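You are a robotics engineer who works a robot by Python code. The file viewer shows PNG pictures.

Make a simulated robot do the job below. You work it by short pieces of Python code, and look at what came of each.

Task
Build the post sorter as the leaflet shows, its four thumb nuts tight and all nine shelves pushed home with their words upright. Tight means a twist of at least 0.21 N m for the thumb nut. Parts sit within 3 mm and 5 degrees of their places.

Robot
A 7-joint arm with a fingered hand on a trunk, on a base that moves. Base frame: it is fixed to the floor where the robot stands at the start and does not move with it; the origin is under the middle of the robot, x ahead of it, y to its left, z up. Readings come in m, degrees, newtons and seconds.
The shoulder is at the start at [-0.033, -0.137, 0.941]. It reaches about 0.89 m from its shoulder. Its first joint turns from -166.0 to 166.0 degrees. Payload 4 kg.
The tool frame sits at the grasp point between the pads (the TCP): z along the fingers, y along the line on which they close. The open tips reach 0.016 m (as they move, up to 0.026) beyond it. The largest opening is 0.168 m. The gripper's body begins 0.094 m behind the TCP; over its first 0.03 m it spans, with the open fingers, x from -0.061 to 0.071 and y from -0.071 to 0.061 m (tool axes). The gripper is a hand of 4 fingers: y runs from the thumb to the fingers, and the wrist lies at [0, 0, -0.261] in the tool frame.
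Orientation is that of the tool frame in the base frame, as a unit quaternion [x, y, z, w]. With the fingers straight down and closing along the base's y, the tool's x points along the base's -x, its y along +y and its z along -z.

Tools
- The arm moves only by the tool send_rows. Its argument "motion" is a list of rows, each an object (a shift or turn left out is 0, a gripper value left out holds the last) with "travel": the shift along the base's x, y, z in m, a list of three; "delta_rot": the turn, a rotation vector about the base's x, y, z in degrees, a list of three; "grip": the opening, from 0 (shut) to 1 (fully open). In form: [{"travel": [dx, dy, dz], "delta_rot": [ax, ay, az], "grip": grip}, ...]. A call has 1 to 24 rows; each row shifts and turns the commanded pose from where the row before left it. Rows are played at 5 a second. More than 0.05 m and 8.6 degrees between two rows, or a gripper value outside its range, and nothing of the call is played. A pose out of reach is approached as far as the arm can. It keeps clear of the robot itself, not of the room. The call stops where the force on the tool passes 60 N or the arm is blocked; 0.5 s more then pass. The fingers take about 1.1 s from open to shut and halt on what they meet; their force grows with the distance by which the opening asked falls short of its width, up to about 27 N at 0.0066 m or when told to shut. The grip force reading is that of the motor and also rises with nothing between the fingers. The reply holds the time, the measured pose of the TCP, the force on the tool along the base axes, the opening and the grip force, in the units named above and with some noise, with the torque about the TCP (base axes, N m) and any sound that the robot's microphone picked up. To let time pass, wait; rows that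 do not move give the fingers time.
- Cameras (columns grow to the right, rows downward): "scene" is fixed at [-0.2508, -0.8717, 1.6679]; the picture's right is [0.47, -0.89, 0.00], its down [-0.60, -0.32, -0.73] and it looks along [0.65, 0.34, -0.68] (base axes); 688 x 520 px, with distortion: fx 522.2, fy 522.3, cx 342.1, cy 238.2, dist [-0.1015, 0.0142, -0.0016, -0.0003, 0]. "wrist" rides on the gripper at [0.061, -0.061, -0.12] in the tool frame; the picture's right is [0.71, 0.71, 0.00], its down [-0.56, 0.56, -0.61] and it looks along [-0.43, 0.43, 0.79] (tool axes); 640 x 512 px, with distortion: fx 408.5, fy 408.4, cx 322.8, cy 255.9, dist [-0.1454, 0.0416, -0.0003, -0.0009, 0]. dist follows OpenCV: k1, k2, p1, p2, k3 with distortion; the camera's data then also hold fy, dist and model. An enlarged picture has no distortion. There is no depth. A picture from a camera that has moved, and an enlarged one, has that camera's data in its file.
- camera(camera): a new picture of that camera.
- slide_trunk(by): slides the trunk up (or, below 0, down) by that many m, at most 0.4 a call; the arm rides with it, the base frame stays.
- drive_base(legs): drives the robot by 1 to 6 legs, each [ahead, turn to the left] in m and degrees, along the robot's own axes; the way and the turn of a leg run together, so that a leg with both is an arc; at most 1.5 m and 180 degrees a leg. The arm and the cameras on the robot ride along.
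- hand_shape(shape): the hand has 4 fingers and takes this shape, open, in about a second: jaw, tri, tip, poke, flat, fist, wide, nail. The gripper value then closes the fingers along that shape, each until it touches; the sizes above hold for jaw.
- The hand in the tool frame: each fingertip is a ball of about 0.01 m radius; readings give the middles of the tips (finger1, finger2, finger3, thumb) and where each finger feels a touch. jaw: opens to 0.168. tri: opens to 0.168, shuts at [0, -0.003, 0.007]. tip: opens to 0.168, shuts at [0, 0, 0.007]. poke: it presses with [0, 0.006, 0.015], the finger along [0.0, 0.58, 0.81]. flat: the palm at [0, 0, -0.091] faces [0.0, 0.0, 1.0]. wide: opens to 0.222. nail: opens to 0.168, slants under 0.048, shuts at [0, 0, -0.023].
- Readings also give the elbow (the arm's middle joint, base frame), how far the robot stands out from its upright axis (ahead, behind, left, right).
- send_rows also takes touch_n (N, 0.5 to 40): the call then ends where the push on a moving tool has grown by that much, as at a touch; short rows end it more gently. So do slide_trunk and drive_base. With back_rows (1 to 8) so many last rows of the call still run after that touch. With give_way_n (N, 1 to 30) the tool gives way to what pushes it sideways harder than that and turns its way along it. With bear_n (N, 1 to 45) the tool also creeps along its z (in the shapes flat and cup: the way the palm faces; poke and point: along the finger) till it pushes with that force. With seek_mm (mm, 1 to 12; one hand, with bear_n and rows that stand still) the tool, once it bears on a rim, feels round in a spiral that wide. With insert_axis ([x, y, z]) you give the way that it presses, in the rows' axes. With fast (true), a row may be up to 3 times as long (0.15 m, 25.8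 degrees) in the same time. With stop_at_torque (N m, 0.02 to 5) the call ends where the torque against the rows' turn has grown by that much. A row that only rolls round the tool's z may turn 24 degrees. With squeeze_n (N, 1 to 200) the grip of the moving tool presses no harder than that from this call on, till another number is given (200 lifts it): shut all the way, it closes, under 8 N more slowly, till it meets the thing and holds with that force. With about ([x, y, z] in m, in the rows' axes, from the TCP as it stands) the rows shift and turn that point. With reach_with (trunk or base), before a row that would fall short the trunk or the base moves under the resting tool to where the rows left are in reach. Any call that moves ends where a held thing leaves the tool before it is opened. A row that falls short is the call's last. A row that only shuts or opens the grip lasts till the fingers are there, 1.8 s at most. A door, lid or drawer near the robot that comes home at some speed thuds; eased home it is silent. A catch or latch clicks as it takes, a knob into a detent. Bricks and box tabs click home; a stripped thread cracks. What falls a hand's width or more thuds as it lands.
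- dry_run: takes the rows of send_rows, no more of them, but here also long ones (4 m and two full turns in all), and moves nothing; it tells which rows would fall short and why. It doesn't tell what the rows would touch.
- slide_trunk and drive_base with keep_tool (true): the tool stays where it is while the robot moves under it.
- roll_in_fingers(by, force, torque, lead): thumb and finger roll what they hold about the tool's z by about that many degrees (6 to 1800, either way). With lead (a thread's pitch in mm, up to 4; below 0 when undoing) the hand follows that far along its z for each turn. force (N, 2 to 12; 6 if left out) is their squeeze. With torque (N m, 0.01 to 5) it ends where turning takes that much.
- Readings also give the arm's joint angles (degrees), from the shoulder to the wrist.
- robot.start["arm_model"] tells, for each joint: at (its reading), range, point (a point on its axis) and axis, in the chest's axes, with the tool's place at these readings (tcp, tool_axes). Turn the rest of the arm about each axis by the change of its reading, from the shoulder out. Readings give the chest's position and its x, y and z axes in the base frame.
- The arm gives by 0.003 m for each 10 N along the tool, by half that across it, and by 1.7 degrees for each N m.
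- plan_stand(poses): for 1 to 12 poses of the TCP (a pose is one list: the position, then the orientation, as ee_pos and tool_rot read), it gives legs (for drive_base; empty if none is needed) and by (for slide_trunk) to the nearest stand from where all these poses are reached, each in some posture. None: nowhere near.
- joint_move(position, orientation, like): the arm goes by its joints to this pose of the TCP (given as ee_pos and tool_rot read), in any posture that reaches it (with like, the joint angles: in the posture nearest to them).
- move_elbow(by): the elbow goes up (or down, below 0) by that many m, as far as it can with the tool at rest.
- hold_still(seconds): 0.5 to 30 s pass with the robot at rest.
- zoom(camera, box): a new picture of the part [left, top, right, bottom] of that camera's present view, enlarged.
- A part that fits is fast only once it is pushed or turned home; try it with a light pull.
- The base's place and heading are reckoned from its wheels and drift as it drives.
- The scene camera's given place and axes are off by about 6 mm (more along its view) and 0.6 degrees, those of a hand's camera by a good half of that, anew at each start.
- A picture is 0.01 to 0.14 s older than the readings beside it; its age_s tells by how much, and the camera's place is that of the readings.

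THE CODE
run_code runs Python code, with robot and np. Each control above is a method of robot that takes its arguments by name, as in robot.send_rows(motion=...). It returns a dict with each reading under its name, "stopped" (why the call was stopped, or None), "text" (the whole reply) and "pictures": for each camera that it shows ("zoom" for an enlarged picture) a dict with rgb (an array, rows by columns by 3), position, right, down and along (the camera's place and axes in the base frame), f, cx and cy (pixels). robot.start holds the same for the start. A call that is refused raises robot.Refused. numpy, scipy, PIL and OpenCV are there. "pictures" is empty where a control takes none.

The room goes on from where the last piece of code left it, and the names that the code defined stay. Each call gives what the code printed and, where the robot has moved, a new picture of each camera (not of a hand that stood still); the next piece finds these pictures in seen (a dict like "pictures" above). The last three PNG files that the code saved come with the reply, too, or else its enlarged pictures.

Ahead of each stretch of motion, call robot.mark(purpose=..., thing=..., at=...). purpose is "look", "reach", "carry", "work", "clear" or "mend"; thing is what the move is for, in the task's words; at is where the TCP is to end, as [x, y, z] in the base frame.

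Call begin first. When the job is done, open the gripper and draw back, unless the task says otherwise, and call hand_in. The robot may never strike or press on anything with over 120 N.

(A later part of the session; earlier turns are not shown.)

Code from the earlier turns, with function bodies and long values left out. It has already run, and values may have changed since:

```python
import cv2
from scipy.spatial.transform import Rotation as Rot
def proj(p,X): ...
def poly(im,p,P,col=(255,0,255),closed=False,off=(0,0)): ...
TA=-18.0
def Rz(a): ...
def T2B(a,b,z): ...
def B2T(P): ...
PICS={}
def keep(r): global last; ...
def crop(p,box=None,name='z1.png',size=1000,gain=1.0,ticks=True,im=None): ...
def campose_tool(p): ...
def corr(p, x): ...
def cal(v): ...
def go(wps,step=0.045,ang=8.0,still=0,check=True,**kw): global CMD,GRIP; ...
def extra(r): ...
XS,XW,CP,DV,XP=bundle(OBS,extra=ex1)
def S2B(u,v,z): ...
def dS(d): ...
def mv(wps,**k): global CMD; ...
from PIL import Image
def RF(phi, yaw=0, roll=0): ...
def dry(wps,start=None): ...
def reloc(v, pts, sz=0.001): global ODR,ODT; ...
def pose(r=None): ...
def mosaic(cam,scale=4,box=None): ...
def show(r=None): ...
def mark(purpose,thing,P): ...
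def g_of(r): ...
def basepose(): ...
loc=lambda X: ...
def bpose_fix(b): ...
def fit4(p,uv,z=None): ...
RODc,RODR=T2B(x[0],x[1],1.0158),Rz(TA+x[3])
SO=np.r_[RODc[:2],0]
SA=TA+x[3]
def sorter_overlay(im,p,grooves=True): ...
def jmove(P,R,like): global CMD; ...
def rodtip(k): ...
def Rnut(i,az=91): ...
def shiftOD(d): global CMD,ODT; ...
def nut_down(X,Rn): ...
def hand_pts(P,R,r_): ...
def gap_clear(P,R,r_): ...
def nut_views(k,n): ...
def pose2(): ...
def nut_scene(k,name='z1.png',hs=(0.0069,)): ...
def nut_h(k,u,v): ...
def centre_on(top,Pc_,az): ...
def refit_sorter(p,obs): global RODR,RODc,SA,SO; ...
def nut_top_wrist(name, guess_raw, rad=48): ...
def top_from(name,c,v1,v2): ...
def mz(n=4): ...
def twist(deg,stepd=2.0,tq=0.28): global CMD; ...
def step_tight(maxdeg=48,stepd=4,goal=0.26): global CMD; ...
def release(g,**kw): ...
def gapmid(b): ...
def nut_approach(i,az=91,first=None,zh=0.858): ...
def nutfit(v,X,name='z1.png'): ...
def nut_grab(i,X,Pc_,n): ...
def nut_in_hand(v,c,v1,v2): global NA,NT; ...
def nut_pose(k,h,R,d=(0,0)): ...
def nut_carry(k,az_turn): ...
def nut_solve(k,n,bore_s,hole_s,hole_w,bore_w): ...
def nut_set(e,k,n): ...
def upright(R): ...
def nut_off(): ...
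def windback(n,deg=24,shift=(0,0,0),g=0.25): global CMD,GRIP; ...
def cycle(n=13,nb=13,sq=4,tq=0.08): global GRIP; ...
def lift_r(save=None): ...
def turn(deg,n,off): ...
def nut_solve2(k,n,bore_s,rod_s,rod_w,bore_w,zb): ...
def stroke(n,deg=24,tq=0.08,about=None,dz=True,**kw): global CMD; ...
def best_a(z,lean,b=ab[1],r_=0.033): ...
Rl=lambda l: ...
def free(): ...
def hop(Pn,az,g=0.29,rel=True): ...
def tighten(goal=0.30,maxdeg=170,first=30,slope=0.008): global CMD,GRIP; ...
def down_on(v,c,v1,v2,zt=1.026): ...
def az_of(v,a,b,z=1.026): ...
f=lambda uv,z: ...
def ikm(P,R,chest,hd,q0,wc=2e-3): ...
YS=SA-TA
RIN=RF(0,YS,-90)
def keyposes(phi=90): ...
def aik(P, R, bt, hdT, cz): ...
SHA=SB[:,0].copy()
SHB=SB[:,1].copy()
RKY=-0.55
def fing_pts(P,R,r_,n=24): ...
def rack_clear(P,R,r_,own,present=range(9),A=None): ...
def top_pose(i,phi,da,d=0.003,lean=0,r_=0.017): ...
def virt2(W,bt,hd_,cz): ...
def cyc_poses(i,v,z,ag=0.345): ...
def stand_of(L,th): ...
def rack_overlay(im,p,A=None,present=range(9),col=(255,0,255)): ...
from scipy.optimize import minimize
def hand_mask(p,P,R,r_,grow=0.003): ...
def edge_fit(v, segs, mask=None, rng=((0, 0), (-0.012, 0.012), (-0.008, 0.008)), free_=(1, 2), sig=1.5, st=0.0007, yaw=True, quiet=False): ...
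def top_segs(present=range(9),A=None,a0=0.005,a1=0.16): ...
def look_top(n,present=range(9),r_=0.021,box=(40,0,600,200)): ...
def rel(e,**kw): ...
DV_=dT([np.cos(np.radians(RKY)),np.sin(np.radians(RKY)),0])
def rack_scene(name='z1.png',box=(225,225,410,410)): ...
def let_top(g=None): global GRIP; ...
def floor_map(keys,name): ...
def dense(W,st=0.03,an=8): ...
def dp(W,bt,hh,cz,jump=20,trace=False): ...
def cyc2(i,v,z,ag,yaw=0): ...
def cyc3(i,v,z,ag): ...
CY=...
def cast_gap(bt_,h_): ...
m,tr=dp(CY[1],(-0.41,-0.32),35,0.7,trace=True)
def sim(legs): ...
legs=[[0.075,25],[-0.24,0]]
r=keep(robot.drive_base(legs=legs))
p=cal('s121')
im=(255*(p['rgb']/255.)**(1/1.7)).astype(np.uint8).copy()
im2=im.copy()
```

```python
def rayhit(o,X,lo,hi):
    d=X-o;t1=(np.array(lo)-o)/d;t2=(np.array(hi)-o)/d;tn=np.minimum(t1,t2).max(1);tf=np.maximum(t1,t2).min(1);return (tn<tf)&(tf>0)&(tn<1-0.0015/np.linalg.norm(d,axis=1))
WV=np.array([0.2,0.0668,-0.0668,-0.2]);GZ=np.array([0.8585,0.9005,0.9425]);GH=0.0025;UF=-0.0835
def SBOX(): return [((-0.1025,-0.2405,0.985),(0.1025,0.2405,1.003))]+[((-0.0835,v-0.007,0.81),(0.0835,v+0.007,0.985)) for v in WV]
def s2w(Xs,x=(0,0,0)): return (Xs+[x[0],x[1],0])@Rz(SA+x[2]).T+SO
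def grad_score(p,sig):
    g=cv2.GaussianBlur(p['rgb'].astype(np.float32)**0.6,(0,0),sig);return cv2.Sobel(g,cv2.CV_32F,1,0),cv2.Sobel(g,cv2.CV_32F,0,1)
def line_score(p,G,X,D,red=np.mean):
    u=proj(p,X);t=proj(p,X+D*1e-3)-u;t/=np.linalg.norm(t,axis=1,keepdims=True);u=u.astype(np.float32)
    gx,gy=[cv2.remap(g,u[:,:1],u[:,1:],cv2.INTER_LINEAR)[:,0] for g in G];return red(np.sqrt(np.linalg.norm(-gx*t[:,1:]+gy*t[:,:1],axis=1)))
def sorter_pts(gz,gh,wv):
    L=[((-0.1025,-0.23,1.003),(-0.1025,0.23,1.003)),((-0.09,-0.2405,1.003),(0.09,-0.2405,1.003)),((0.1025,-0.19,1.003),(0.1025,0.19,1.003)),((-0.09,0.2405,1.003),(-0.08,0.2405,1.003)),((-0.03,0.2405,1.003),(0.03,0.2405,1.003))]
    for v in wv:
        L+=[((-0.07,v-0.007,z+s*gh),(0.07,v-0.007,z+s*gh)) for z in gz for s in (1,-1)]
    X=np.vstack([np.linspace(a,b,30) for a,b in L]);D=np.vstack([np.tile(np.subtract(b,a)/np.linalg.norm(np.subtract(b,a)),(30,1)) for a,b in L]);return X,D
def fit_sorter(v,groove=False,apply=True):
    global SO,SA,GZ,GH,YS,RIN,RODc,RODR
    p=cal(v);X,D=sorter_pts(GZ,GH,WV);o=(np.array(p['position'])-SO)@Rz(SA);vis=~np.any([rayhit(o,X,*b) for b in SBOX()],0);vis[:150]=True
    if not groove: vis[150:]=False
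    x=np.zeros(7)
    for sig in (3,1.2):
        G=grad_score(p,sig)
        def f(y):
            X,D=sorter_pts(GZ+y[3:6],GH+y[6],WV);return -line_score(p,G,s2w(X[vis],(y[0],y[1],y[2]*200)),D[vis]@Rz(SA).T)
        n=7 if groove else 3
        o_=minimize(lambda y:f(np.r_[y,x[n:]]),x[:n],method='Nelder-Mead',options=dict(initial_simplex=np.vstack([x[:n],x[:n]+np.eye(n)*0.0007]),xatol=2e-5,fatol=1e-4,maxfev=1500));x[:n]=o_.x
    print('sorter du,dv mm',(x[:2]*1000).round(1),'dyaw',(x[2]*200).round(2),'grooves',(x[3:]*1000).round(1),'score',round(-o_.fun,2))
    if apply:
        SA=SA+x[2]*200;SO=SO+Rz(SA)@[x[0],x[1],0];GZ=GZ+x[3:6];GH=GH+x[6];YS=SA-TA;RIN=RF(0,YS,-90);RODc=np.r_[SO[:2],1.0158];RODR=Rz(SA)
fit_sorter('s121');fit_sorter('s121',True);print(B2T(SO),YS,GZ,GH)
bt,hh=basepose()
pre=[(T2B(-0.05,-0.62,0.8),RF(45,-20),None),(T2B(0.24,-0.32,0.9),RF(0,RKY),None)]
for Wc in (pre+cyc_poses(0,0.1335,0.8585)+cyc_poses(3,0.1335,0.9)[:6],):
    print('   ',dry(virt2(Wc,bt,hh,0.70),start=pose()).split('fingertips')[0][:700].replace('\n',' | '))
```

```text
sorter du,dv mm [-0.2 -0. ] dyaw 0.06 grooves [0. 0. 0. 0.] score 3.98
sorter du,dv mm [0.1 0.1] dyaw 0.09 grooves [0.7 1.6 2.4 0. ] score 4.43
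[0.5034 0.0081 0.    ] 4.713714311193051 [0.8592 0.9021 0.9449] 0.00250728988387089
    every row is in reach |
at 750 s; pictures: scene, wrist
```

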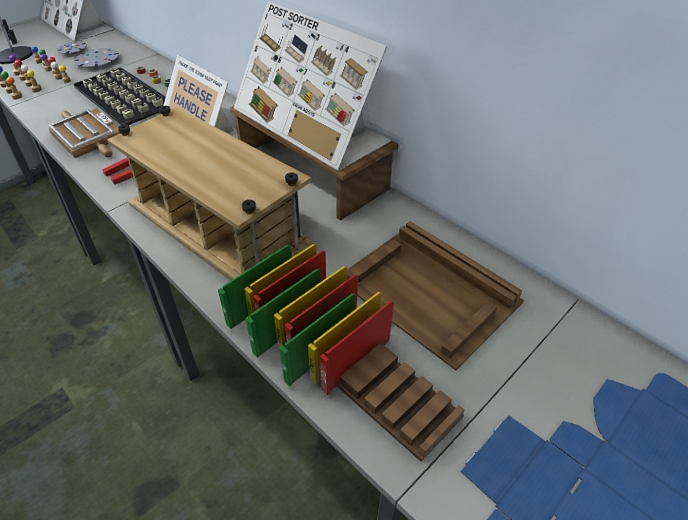

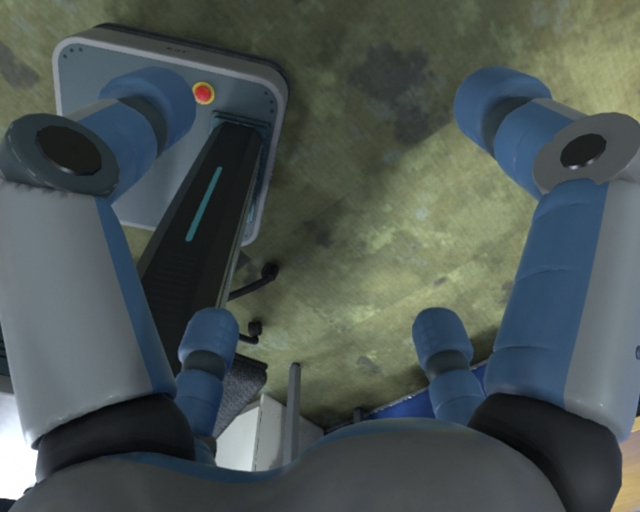

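```python
mark('reach','green shelf',T2B(SHA[0]+0.006,SHB[0],0.889))
r=keep(robot.slide_trunk(by=-0.40));CMD=None;show(r);extra(r)
R0=RF(0,RKY)
r=mv([(T2B(-0.05,-0.62,0.8),RF(45,-20),0.5),(T2B(0.22,-0.32,0.895),R0,g_of(0.031)),(T2B(0.27,SHB[0]-0.005,0.889),R0,None,0.03)],still=1)
PICS['w122']=mosaic('wrist',2);p=cal('w122');im=p['rgb'].copy();rack_overlay(im,p);crop(p,None,'z1.png',1452,1.2,im=im)
```

```text
t 755.2 stop None T [-0.4121 -0.7956  0.6007] F [-0.3  0.4  0.5] M [-0.01 -0.03 -0.01] w 0.1263 gf 0.0 q [70.7, 80.4, 30.4, 76.2, 0.0, 73.0, 58.9] chest z 0.7011
t 761.2 stop None T [ 0.2688 -0.2915  0.8907] F [0.4 0.1 0.7] M [ 0.04 -0.02 -0.04] w 0.0413 gf 0.2 q [20.7, 31.5, -24.9, 134.9, -17.5, -19.0, 128.9] chest z 0.7013
   err mm [-1.2  0.3  1.7] deg [-0.36  0.21  0.04] tips [[0.0287, -0.0002, 0.0063], [0.0008, 0.0292, 0.0058], [-0.0286, 0.0002, 0.0062], [0.0002, -0.0301, 0.0073]]
at 761 s; pictures: scene, wrist, z1.png
```

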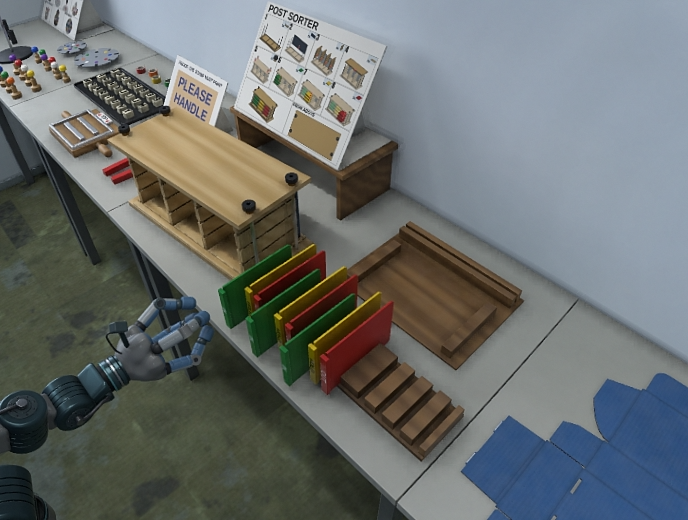

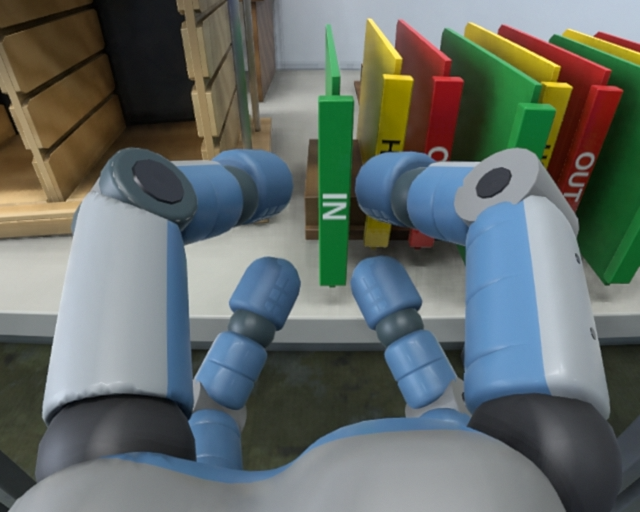

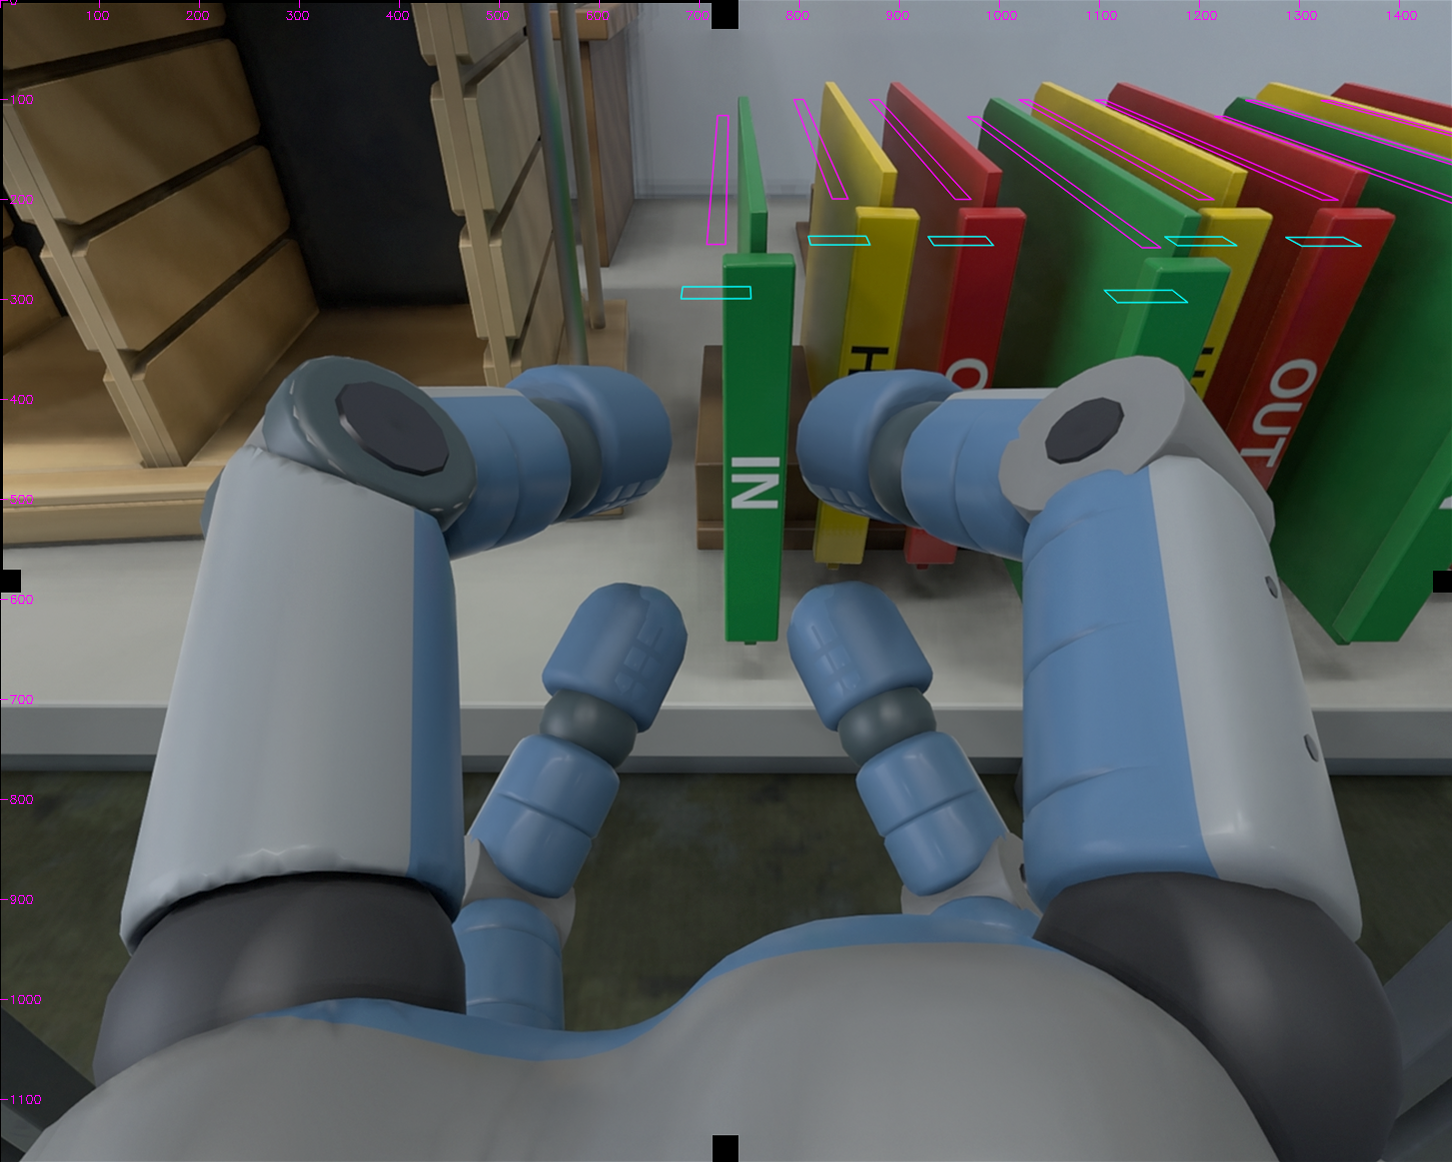

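```python
pt=lambda i,s:T2B(SHA[i],SHB[i],0.931)+DV_*s
pts=[(pt(2,0.164),(892,83)),(pt(2,0),(994,171)),(pt(4,0.164),(1047,83)),(pt(4,0),(1240,171)),(pt(5,0.164),(1121,84)),(pt(5,0),(1361,172)),(pt(7,0.164),(1275,85)),(pt(2,-0.0077)-[0,0,0.116],(930,563)),(S2B(-0.0835,-0.0668,0.82),(164,466))]
reloc('w122',pts,sz=0.01);CMD=None
# shelf model: origin at the plate's front edge centre, x along its depth, y across (rack-top side), z normal
SW,SL,BL_,BT_,BD_=0.0625,0.170,0.0535,0.0075,0.0077
def shelf_edges():
    E={}
    for s in (1,-1):
        E['barlong%+d'%s]=((-BD_,-BL_,s*BT_),(-BD_,BL_,s*BT_));E['barend%+d'%s]=((-BD_,s*BL_,-BT_),(-BD_,s*BL_,BT_))
        E['barback%+d'%s]=((0,-BL_,s*BT_),(0,BL_,s*BT_));E['barendb%+d'%s]=((0,s*BL_,-BT_),(0,s*BL_,BT_))
        E['back%+d'%s]=((SL,-SW+0.006,s*0.002),(SL,SW-0.006,s*0.002))
        for t in (1,-1):
            E['side%+d%+d'%(t,s)]=((0,t*SW,s*0.002),(SL-0.006,t*SW,s*0.002));E['cham%+d%+d'%(t,s)]=((SL-0.006,t*SW,s*0.002),(SL,t*(SW-0.006),s*0.002))
    return {k:np.array(v,float) for k,v in E.items()}
SE=shelf_edges()
def rack_frame(i): return T2B(SHA[i],SHB[i],0.8685),np.stack([DV_,[0,0,1.],np.cross(DV_,[0,0,1.])],1)
def shelf_draw(im,p,F,col=(255,0,255),names=None):
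    for k,e in SE.items():
        if names is None or k in names: poly(im,p,F[0]+e@F[1].T,col)
def shelf_fit(p,F,names,prior,mask=None,coarse=None,sigs=(3,1.2),quiet=False,n=24):
    X=np.vstack([np.linspace(*SE[k],n+2)[1:-1] for k in names]);D=np.vstack([np.tile((SE[k][1]-SE[k][0])/np.linalg.norm(SE[k][1]-SE[k][0]),(n,1)) for k in names])
    uv=proj(p,F[0]+X@F[1].T);H,W=p['rgb'].shape[:2];ok=(uv[:,0]>10)&(uv[:,0]<W-10)&(uv[:,1]>10)&(uv[:,1]<H-10)
    if mask is not None: ok&=mask[np.clip(uv[:,1].astype(int),0,H-1),np.clip(uv[:,0].astype(int),0,W-1)]==0
    X,D=X[ok],D[ok];prior=np.array(prior,float);fr=np.where(prior>0)[0]
    def FF(x): return F[0]+F[1]@x[:3],F[1]@Rot.from_rotvec(x[3:]*10).as_matrix()
    sc=np.r_[prior[:3],np.radians(prior[3:])/10]
    def cost(x,G): O,Rr=FF(x);return -line_score(p,G,O+X@Rr.T,D@Rr.T)+0.02*np.sum((x[fr]/sc[fr])**2)
    x=np.zeros(6);G=grad_score(p,sigs[0])
    if coarse is not None:
        import itertools
        x=min((np.r_[c,0,0,0] for c in itertools.product(*[np.arange(-c,c+1e-9,0.001) for c in coarse])),key=lambda x:cost(x,G))
    for s in sigs:
        G=grad_score(p,s)
        def f(y): x2=x.copy();x2[fr]=y;return cost(x2,G)
        o=minimize(f,x[fr],method='Nelder-Mead',options=dict(initial_simplex=np.vstack([x[fr],x[fr]+np.eye(len(fr))*0.0007]),xatol=2e-5,fatol=1e-4,maxfev=1500));x[fr]=o.x
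    if not quiet: print('shelf fit mm',(x[:3]*1000).round(1),'deg',np.degrees(x[3:]*10).round(2),'score',round(-o.fun,2),'n',len(X))
    return FF(x)
FRONT=['barlong+1','barlong-1','barend+1','barend-1','side+1+1','side+1-1']
p=cal('w122');Pc_,Rc_=campose_tool(PICS['w122'])
F=shelf_fit(p,rack_frame(0),FRONT,(0.004,0.003,0.004,2,0.7,0.3),hand_mask(p,Pc_,Rc_,0.03,0.001),coarse=(0.003,0.002,0.005))
im=p['rgb'].copy();rack_overlay(im,p,col=(255,255,255));shelf_draw(im,p,F,names=FRONT);sorter_overlay(im,p,False);crop(p,(0,0,1452,800),'z1.png',1452,1.2,im=im)
print('TCP',B2T(Pc_).round(4),'in shelf frame',(F[1].T@(Pc_-F[0])).round(4),'z axis',(F[1].T@Rc_[:,2]).round(4))
```

```text
shift mm T [-3.1  6.1 -5.7] yaw deg 0.24 cam [ 0.11 -0.12  0.15] res [ 2.2  0.7 -0.7  1.8 -2.4  0.4 -1.4  1.4  0.4 -0.6  3.3  0.5 -2.  -1.9  0.7 -0.9 -0.9 -3.2]
shelf fit mm [-0.6  0.7  2.1] deg [0.1  0.94 0.01] score 3.81 n 144
TCP [ 0.2658 -0.2842  0.8865] in shelf frame [-0.0691  0.0173 -0.0052] z axis [1.     0.0008 0.0096]
at 761 s; pictures: z1.png
```

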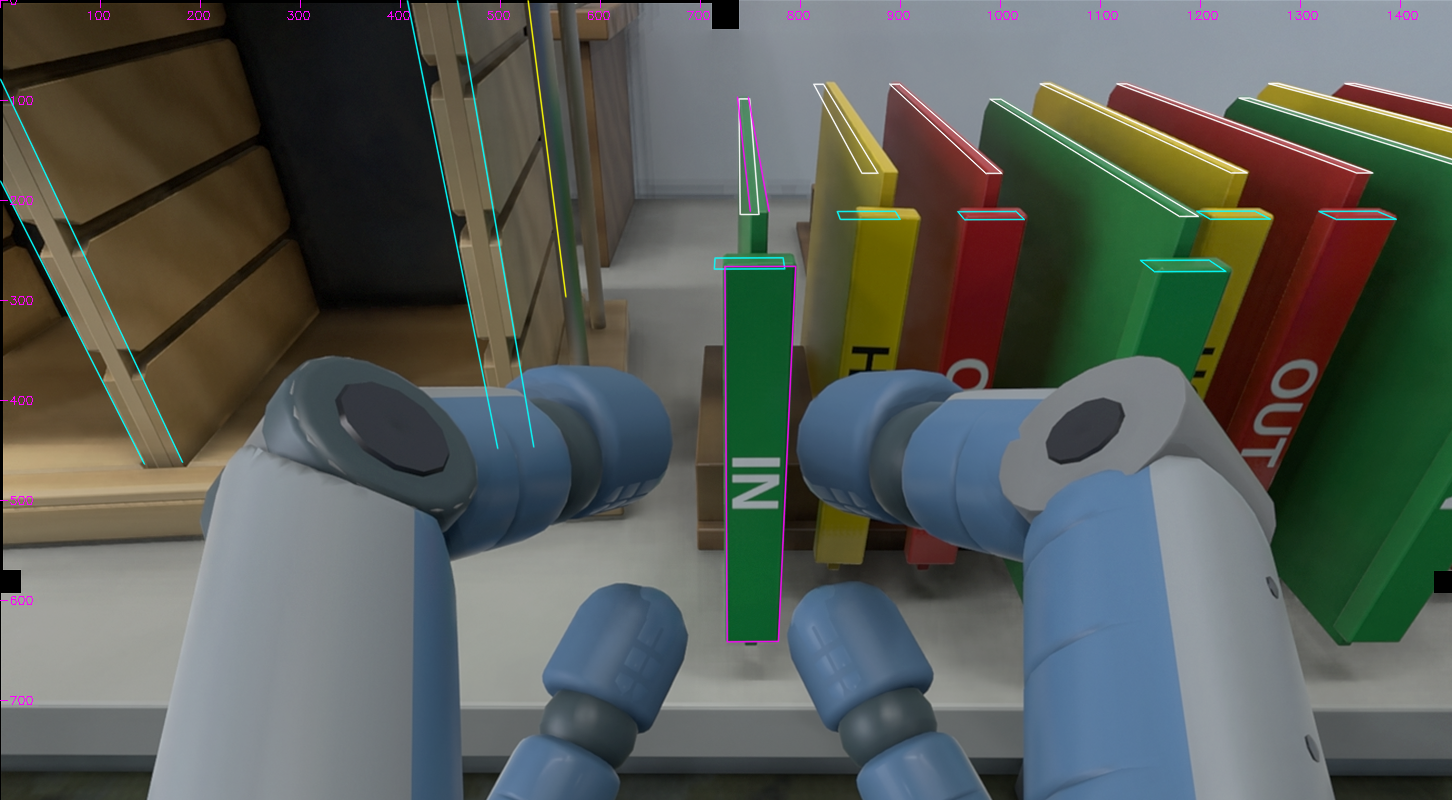

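```python
RH=rack_frame(0)[1].T@RF(0,RKY);GP=np.array([0.006,0.020,0]);NV=[130]
def look_front(F,prior=(0.004,0.003,0.003,1.5,0.7,0.3),coarse=(0.002,0.001,0.003),save=None):
    NV[0]+=1;v='w%d'%NV[0];PICS[v]=mosaic('wrist',2,(170,0,480,400));p=cal(v);Pc_,Rc_=campose_tool(PICS[v]);r_=np.mean([np.hypot(*t[:2]) for t in last['fingertips']])
    F=shelf_fit(p,F,FRONT,prior,hand_mask(p,Pc_,Rc_,r_,0.001),coarse=coarse)
    if save: im=p['rgb'].copy();shelf_draw(im,p,F,names=FRONT);Image.fromarray(im).save(save)
    print('  TCP in shelf',(F[1].T@(Pc_-F[0])).round(4),'rot err',np.degrees(Rot.from_matrix((F[1]@RH).T@Rc_).as_rotvec()).round(2));return F,Pc_,Rc_
def servo(Pg,Rg,Pc_,Rc_,k=0.8):
    # commanded pose that brings the seen pose (Pc_,Rc_) to the goal
    C=CMD or pose();dr=Rot.from_rotvec(k*Rot.from_matrix(Rg@Rc_.T).as_rotvec()).as_matrix();return C[0]+Pg-Pc_,dr@C[1]
CMD=pose();Pw,Rw=servo(F[0]+F[1]@[-0.031,GP[1],0],F[1]@RH,Pc_,Rc_)
r=go([(Pw,Rw,None,0.02)],still=1)
F,Pc_,Rc_=look_front(F,save='z1.png')
e=F[1].T@(Pc_-F[0])
if abs(e[2])<0.003:
    Pw,Rw=servo(F[0]+F[1]@GP,F[1]@RH,Pc_,Rc_,0.5)
    r=go([(Pw-F[1][:,0]*0.026,Rw,None,0.01),(Pw,Rw,None,0.007)],touch_n=2.5)
    F,Pc_,Rc_=look_front(F,save='z2.png')
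```

```text
t 762.2 stop None T [ 0.3032 -0.2904  0.8887] F [0.3 0.1 0.6] M [ 0.01  0.01 -0.01] w 0.0424 gf 0.0 q [21.2, 29.7, -15.8, 127.0, -16.7, -20.4, 129.2] chest z 0.7013
   err mm [-0.6 -0.6  1. ] deg [ 0.15 -0.4   0.19] tips [[0.0312, 0.0007, 0.007], [0.0005, 0.0303, 0.0067], [-0.0304, 0.0006, 0.0065], [0.0, -0.0311, 0.0073]]
shelf fit mm [-0.1 -0.6  0.6] deg [-0.13 -0.18 -0.09] score 4.15 n 144
  TCP in shelf [-0.0297  0.021   0.0014] rot err [0.18 0.17 0.2 ]
t 764.0 stop None T [ 0.3419 -0.2894  0.8837] F [0.2 0.7 1.1] M [-0.02 -0.02 -0.03] w 0.0424 gf 0.1 q [20.1, 28.2, -7.5, 120.0, -14.0, -22.0, 129.8] chest z 0.7013
   err mm [ 2.4 -1.1 -3. ] deg [ 0.34 -0.4   0.14] tips [[0.0312, 0.0007, 0.007], [0.0005, 0.0303, 0.0067], [-0.0304, 0.0006, 0.0065], [0.0, -0.0311, 0.0073]]
shelf fit mm [0.9 1.1 0.6] deg [ 0.05 -0.03 -0.16] score 3.66 n 120
  TCP in shelf [ 0.0074  0.0161 -0.0008] rot err [0.27 0.17 0.27]
at 764 s; pictures: scene, wrist, z1.png, z2.png
```

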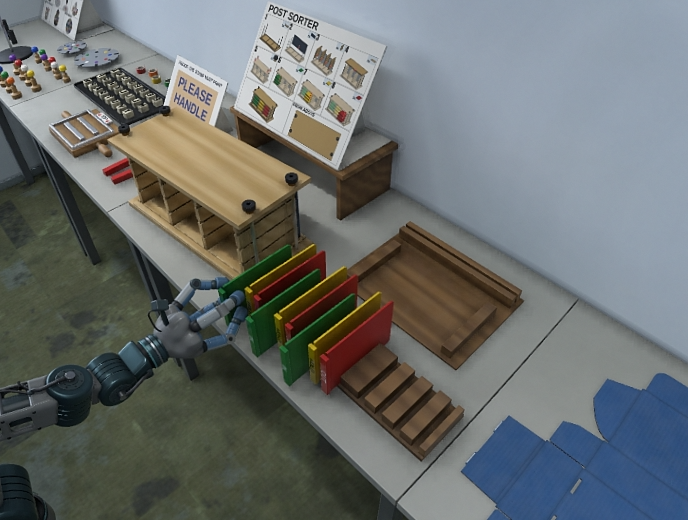

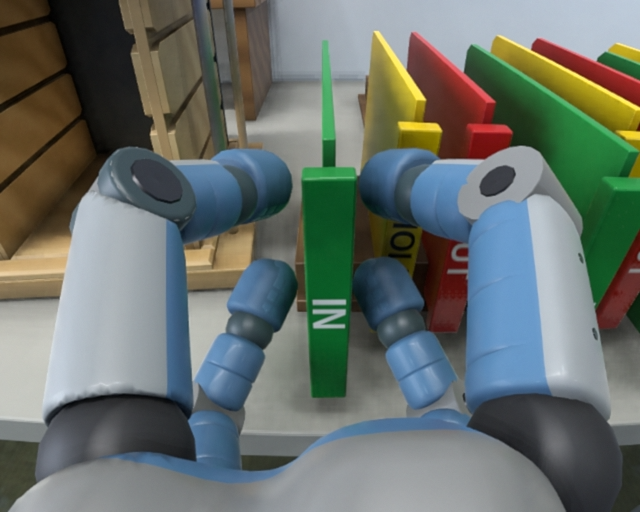

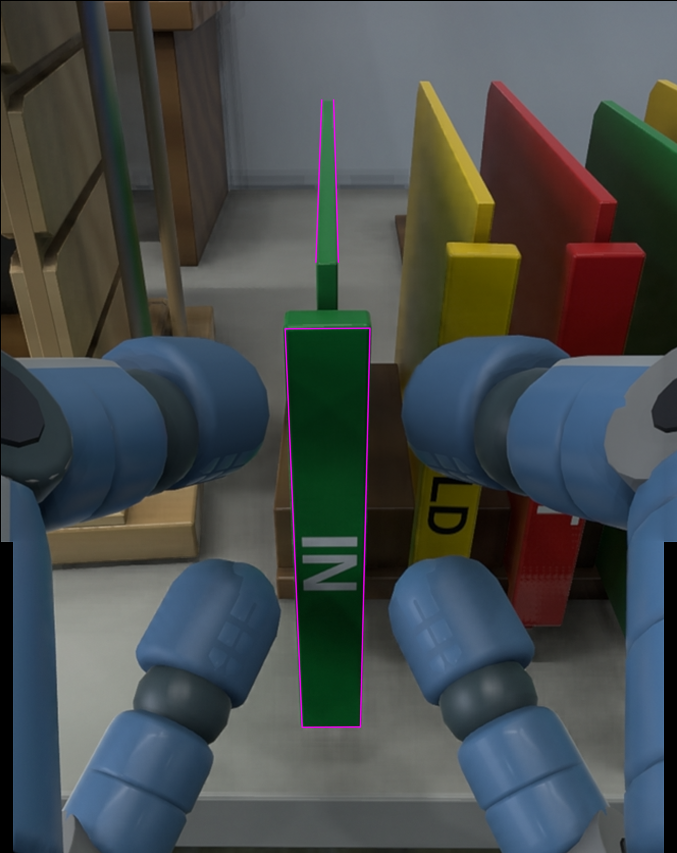

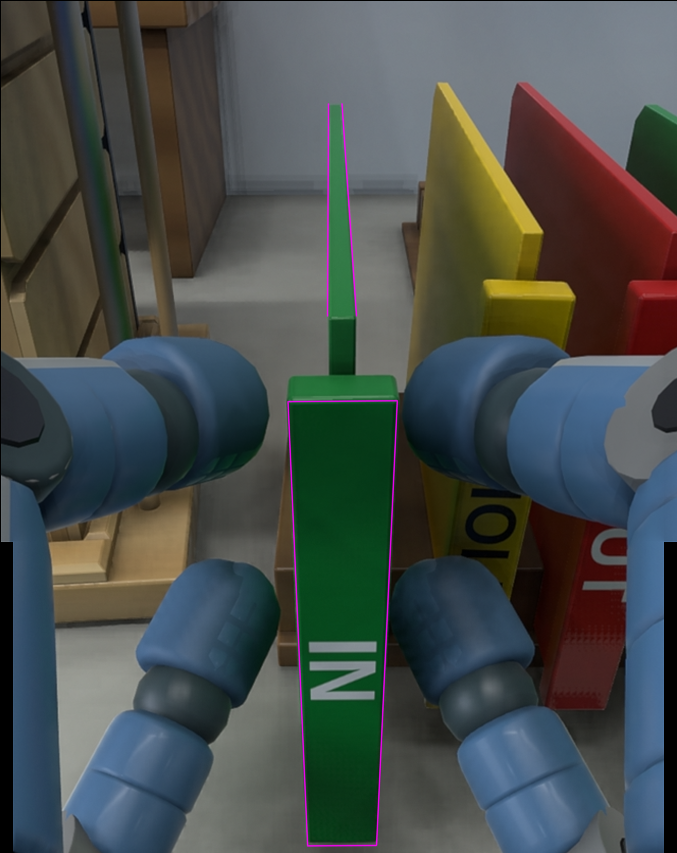

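```python
r=keep(robot.send_rows(motion=[{'grip':0.0},{'grip':0.0}],squeeze_n=16));GRIP=0;show();print(last['fingertips'],last.get('touch'))
F,Pc_,Rc_=look_front(F,save='z1.png')
mark('carry','green shelf',S2B(-0.14,0.1335+0.017,GZ[0]))
if sum(t is not None for t in (last.get('touch') or []))==4:
    ux=F[1][:,0]
    r=go([(CMD[0]-ux*0.01+[0,0,0.006],CMD[1],None,0.006),(CMD[0]-ux*0.125+[0,0,0.02],CMD[1],None,0.025)])
    Fh=(Rc_.T@(F[0]-Pc_),Rc_.T@F[1]);P,R=pose2();F=(P+R@Fh[0],R@Fh[1])
    F,Pc_,Rc_=look_front(F,prior=(0.003,0.002,0.002,1.5,1.5,1.5),save='z2.png')
```

```text
t 765.9 stop None T [ 0.3417 -0.2897  0.8838] F [ 0.5 -0.8  0.9] M [-0.02 -0.01 -0.03] w 0.0094 gf 15.9 q [20.1, 28.2, -7.5, 120.1, -14.0, -22.0, 129.8] chest z 0.7013
[[0.0121, -0.0002, 0.0064], [0.0, 0.0115, 0.0062], [-0.0117, 0.0006, 0.0056], [0.0004, -0.0116, 0.0061]] [[0.0085, -0.0043, 0.005], [-0.0046, 0.0079, 0.0054], [-0.0076, 0.0042, 0.0052], [0.0034, -0.0073, 0.0056]]
shelf fit mm [-0.6 -1.  -0.6] deg [ 0.31 -0.38 -0.19] score 3.91 n 94
  TCP in shelf [0.0077 0.0173 0.    ] rot err [ 0.66  0.1  -0.07]
t 767.8 stop None T [ 0.2126 -0.2896  0.907 ] F [-0.5 -0.1 -1.7] M [-0.02  0.08 -0.02] w 0.009 gf 16.0 q [25.5, 33.6, -39.4, 139.6, -24.1, -9.4, 130.9] chest z 0.7013
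   ['touch: [[0.0075, -0.0043, 0.0047], [-0.0044, 0.0078, 0.0065], [-0.0081, 0.0048, 0.0046], [0.0029, -0.0069, 0.005]]']
   err mm [-1.9 -1.8 -0.6] deg [ 0.33 -0.33 -0.01] tips [[0.0121, -0.0002, 0.0064], [0.0, 0.0115, 0.0062], [-0.0117, 0.0006, 0.0056], [0.0004, -0.0116, 0.0061]]
shelf fit mm [ 1.6 -0.8  0.2] deg [ 0.08  0.41 -0.99] score 3.56 n 95
  TCP in shelf [ 0.0058  0.0183 -0.0001] rot err [ 1.06  1.09 -0.16]
at 768 s; pictures: scene, wrist, z1.png, z2.png
```

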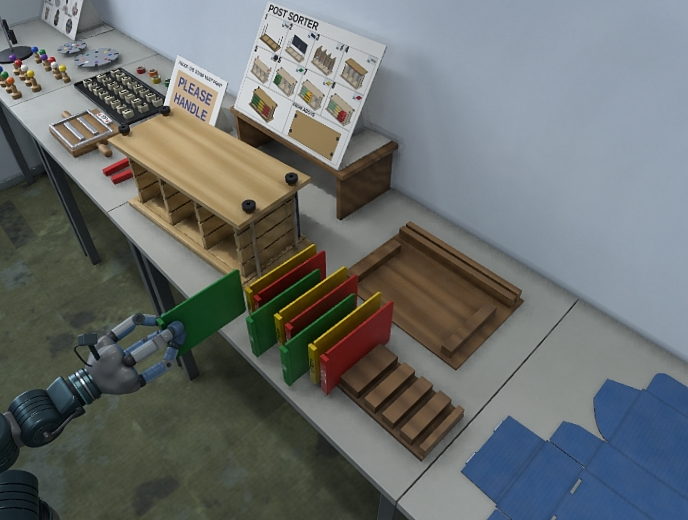

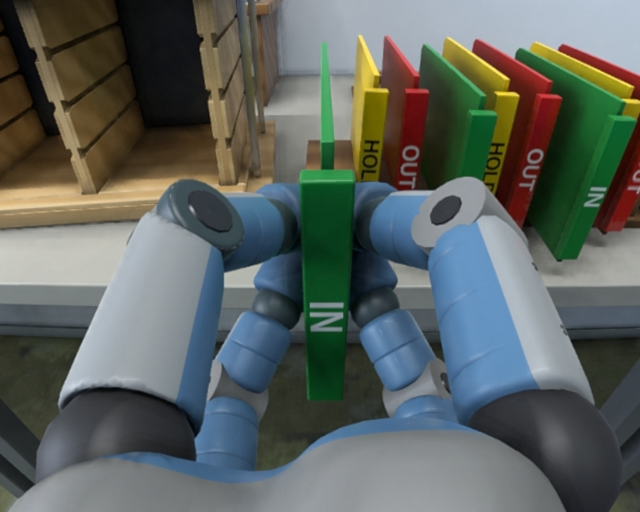

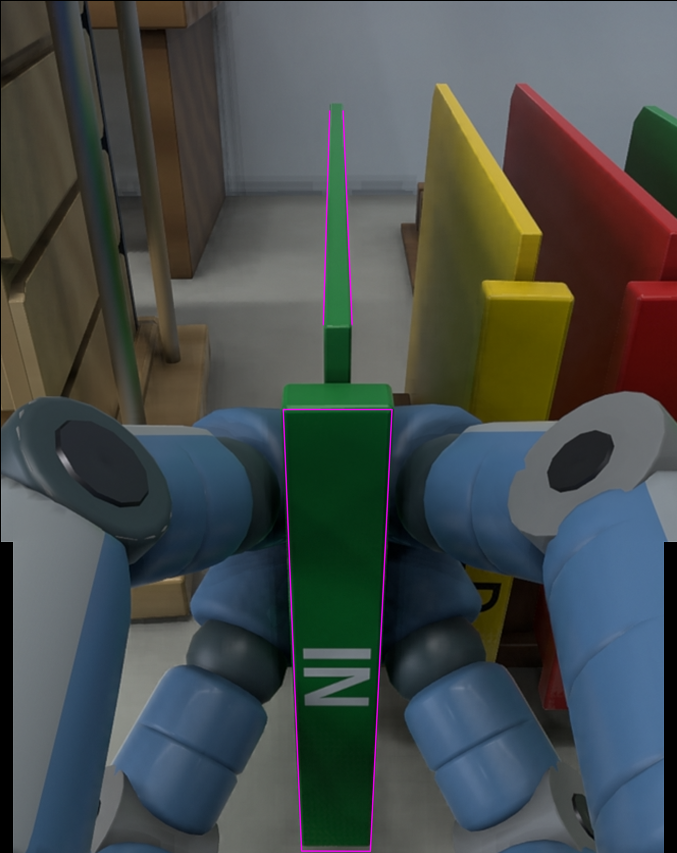

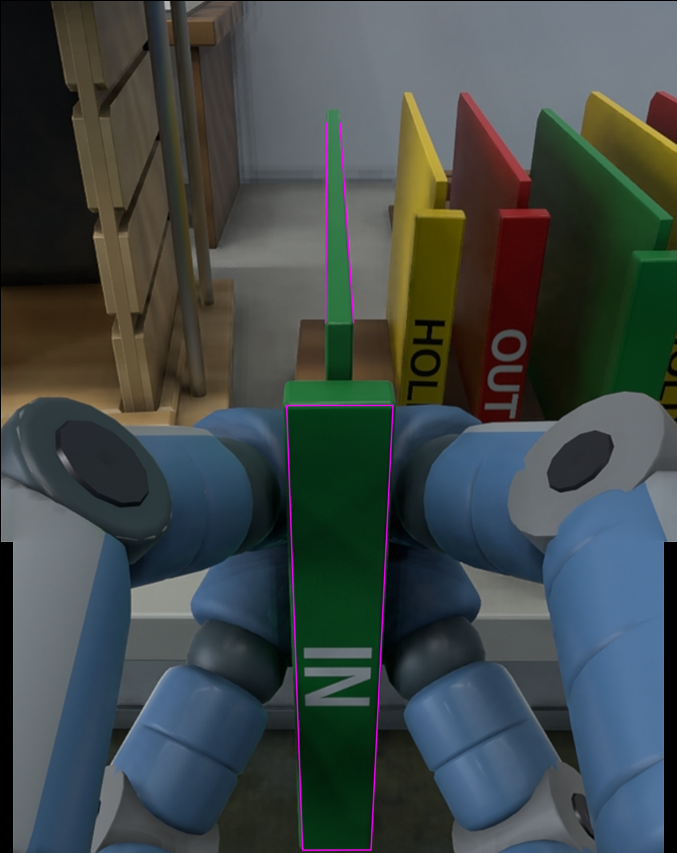

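```python
BAY={'G':0.1334,'Y':0.0,'R':-0.1334}
def inhand(F,Pc_,Rc_): return (Rc_.T@(F[0]-Pc_),Rc_.T@F[1])
def hand_for(Fs,Fh): R=Fs[1]@Fh[1].T;return Fs[0]-R@Fh[0],R
def slot(bay,lv,gap,dz=0): return S2B(UF-SL-gap,BAY[bay],GZ[lv]+dz),Rz(SA)
Fh=inhand(F,Pc_,Rc_)
Pg,Rg=hand_for(slot('G',0,0.02,0.003),Fh)
P,R=pose();Rm=Rot.from_rotvec(0.8*Rot.from_matrix(Rg@CMD[1].T).as_rotvec()).as_matrix()@CMD[1]
Pm=P*0.2+Pg*0.8+dS([-0.008,0,0.008])
r=go([(Pm,Rm,None),(Pg,Rg,None,0.03)],ang=7,still=2)
def views(n,Fh,bay,lv):
    P,R=pose2();F=(P+R@Fh[0],R@Fh[1]);c=F[0]+F[1]@[0.1,0,0]
    u,v=proj(corr(robot.camera(camera='scene')['pictures']['scene'],XS),c)[0]
    PICS['s%d'%n]=mosaic('scene',6,(int(max(0,u-55)),int(v-42),int(u+55),int(v+42)));PICS['w%d'%n]=mosaic('wrist',2)
    return F
F=views(140,Fh,'G',0)
p=cal('s140');im=(255*(p['rgb']/255.)**(1/1.5)).astype(np.uint8).copy();shelf_draw(im,p,F);crop(p,None,'z1.png',1300,1,im=im)
p=cal('w140');im=(255*(p['rgb']/255.)**(1/1.3)).astype(np.uint8).copy();shelf_draw(im,p,F,names=FRONT);sorter_overlay(im,p,False);crop(p,None,'z2.png',1452,1,im=im)
```

```text
t 771.3 stop None T [0.2264 0.1349 0.8586] F [ 0.7  0.1 -1.3] M [ 0.02  0.05 -0.01] w 0.009 gf 16.1 q [-34.5, 18.9, 14.9, 101.0, 47.8, -18.4, 64.2] chest z 0.7013
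   ['mean force: [0.06, -0.04, -1.1]', 'touch: [[0.0086, -0.0035, 0.0038], [-0.0042, 0.008, 0.0057], [-0.0071, 0.0037, 0.0049], [0.0043, -0.0072, 0.0054]]']
   err mm [ 2.3 -2.4 -3.5] deg [ 0.41 -0.22  0.25] tips [[0.0121, -0.0002, 0.0064], [0.0, 0.0115, 0.0062], [-0.0117, 0.0006, 0.0056], [0.0, -0.012, 0.0041]]
at 771 s; pictures: scene, wrist, z1.png, z2.png
```

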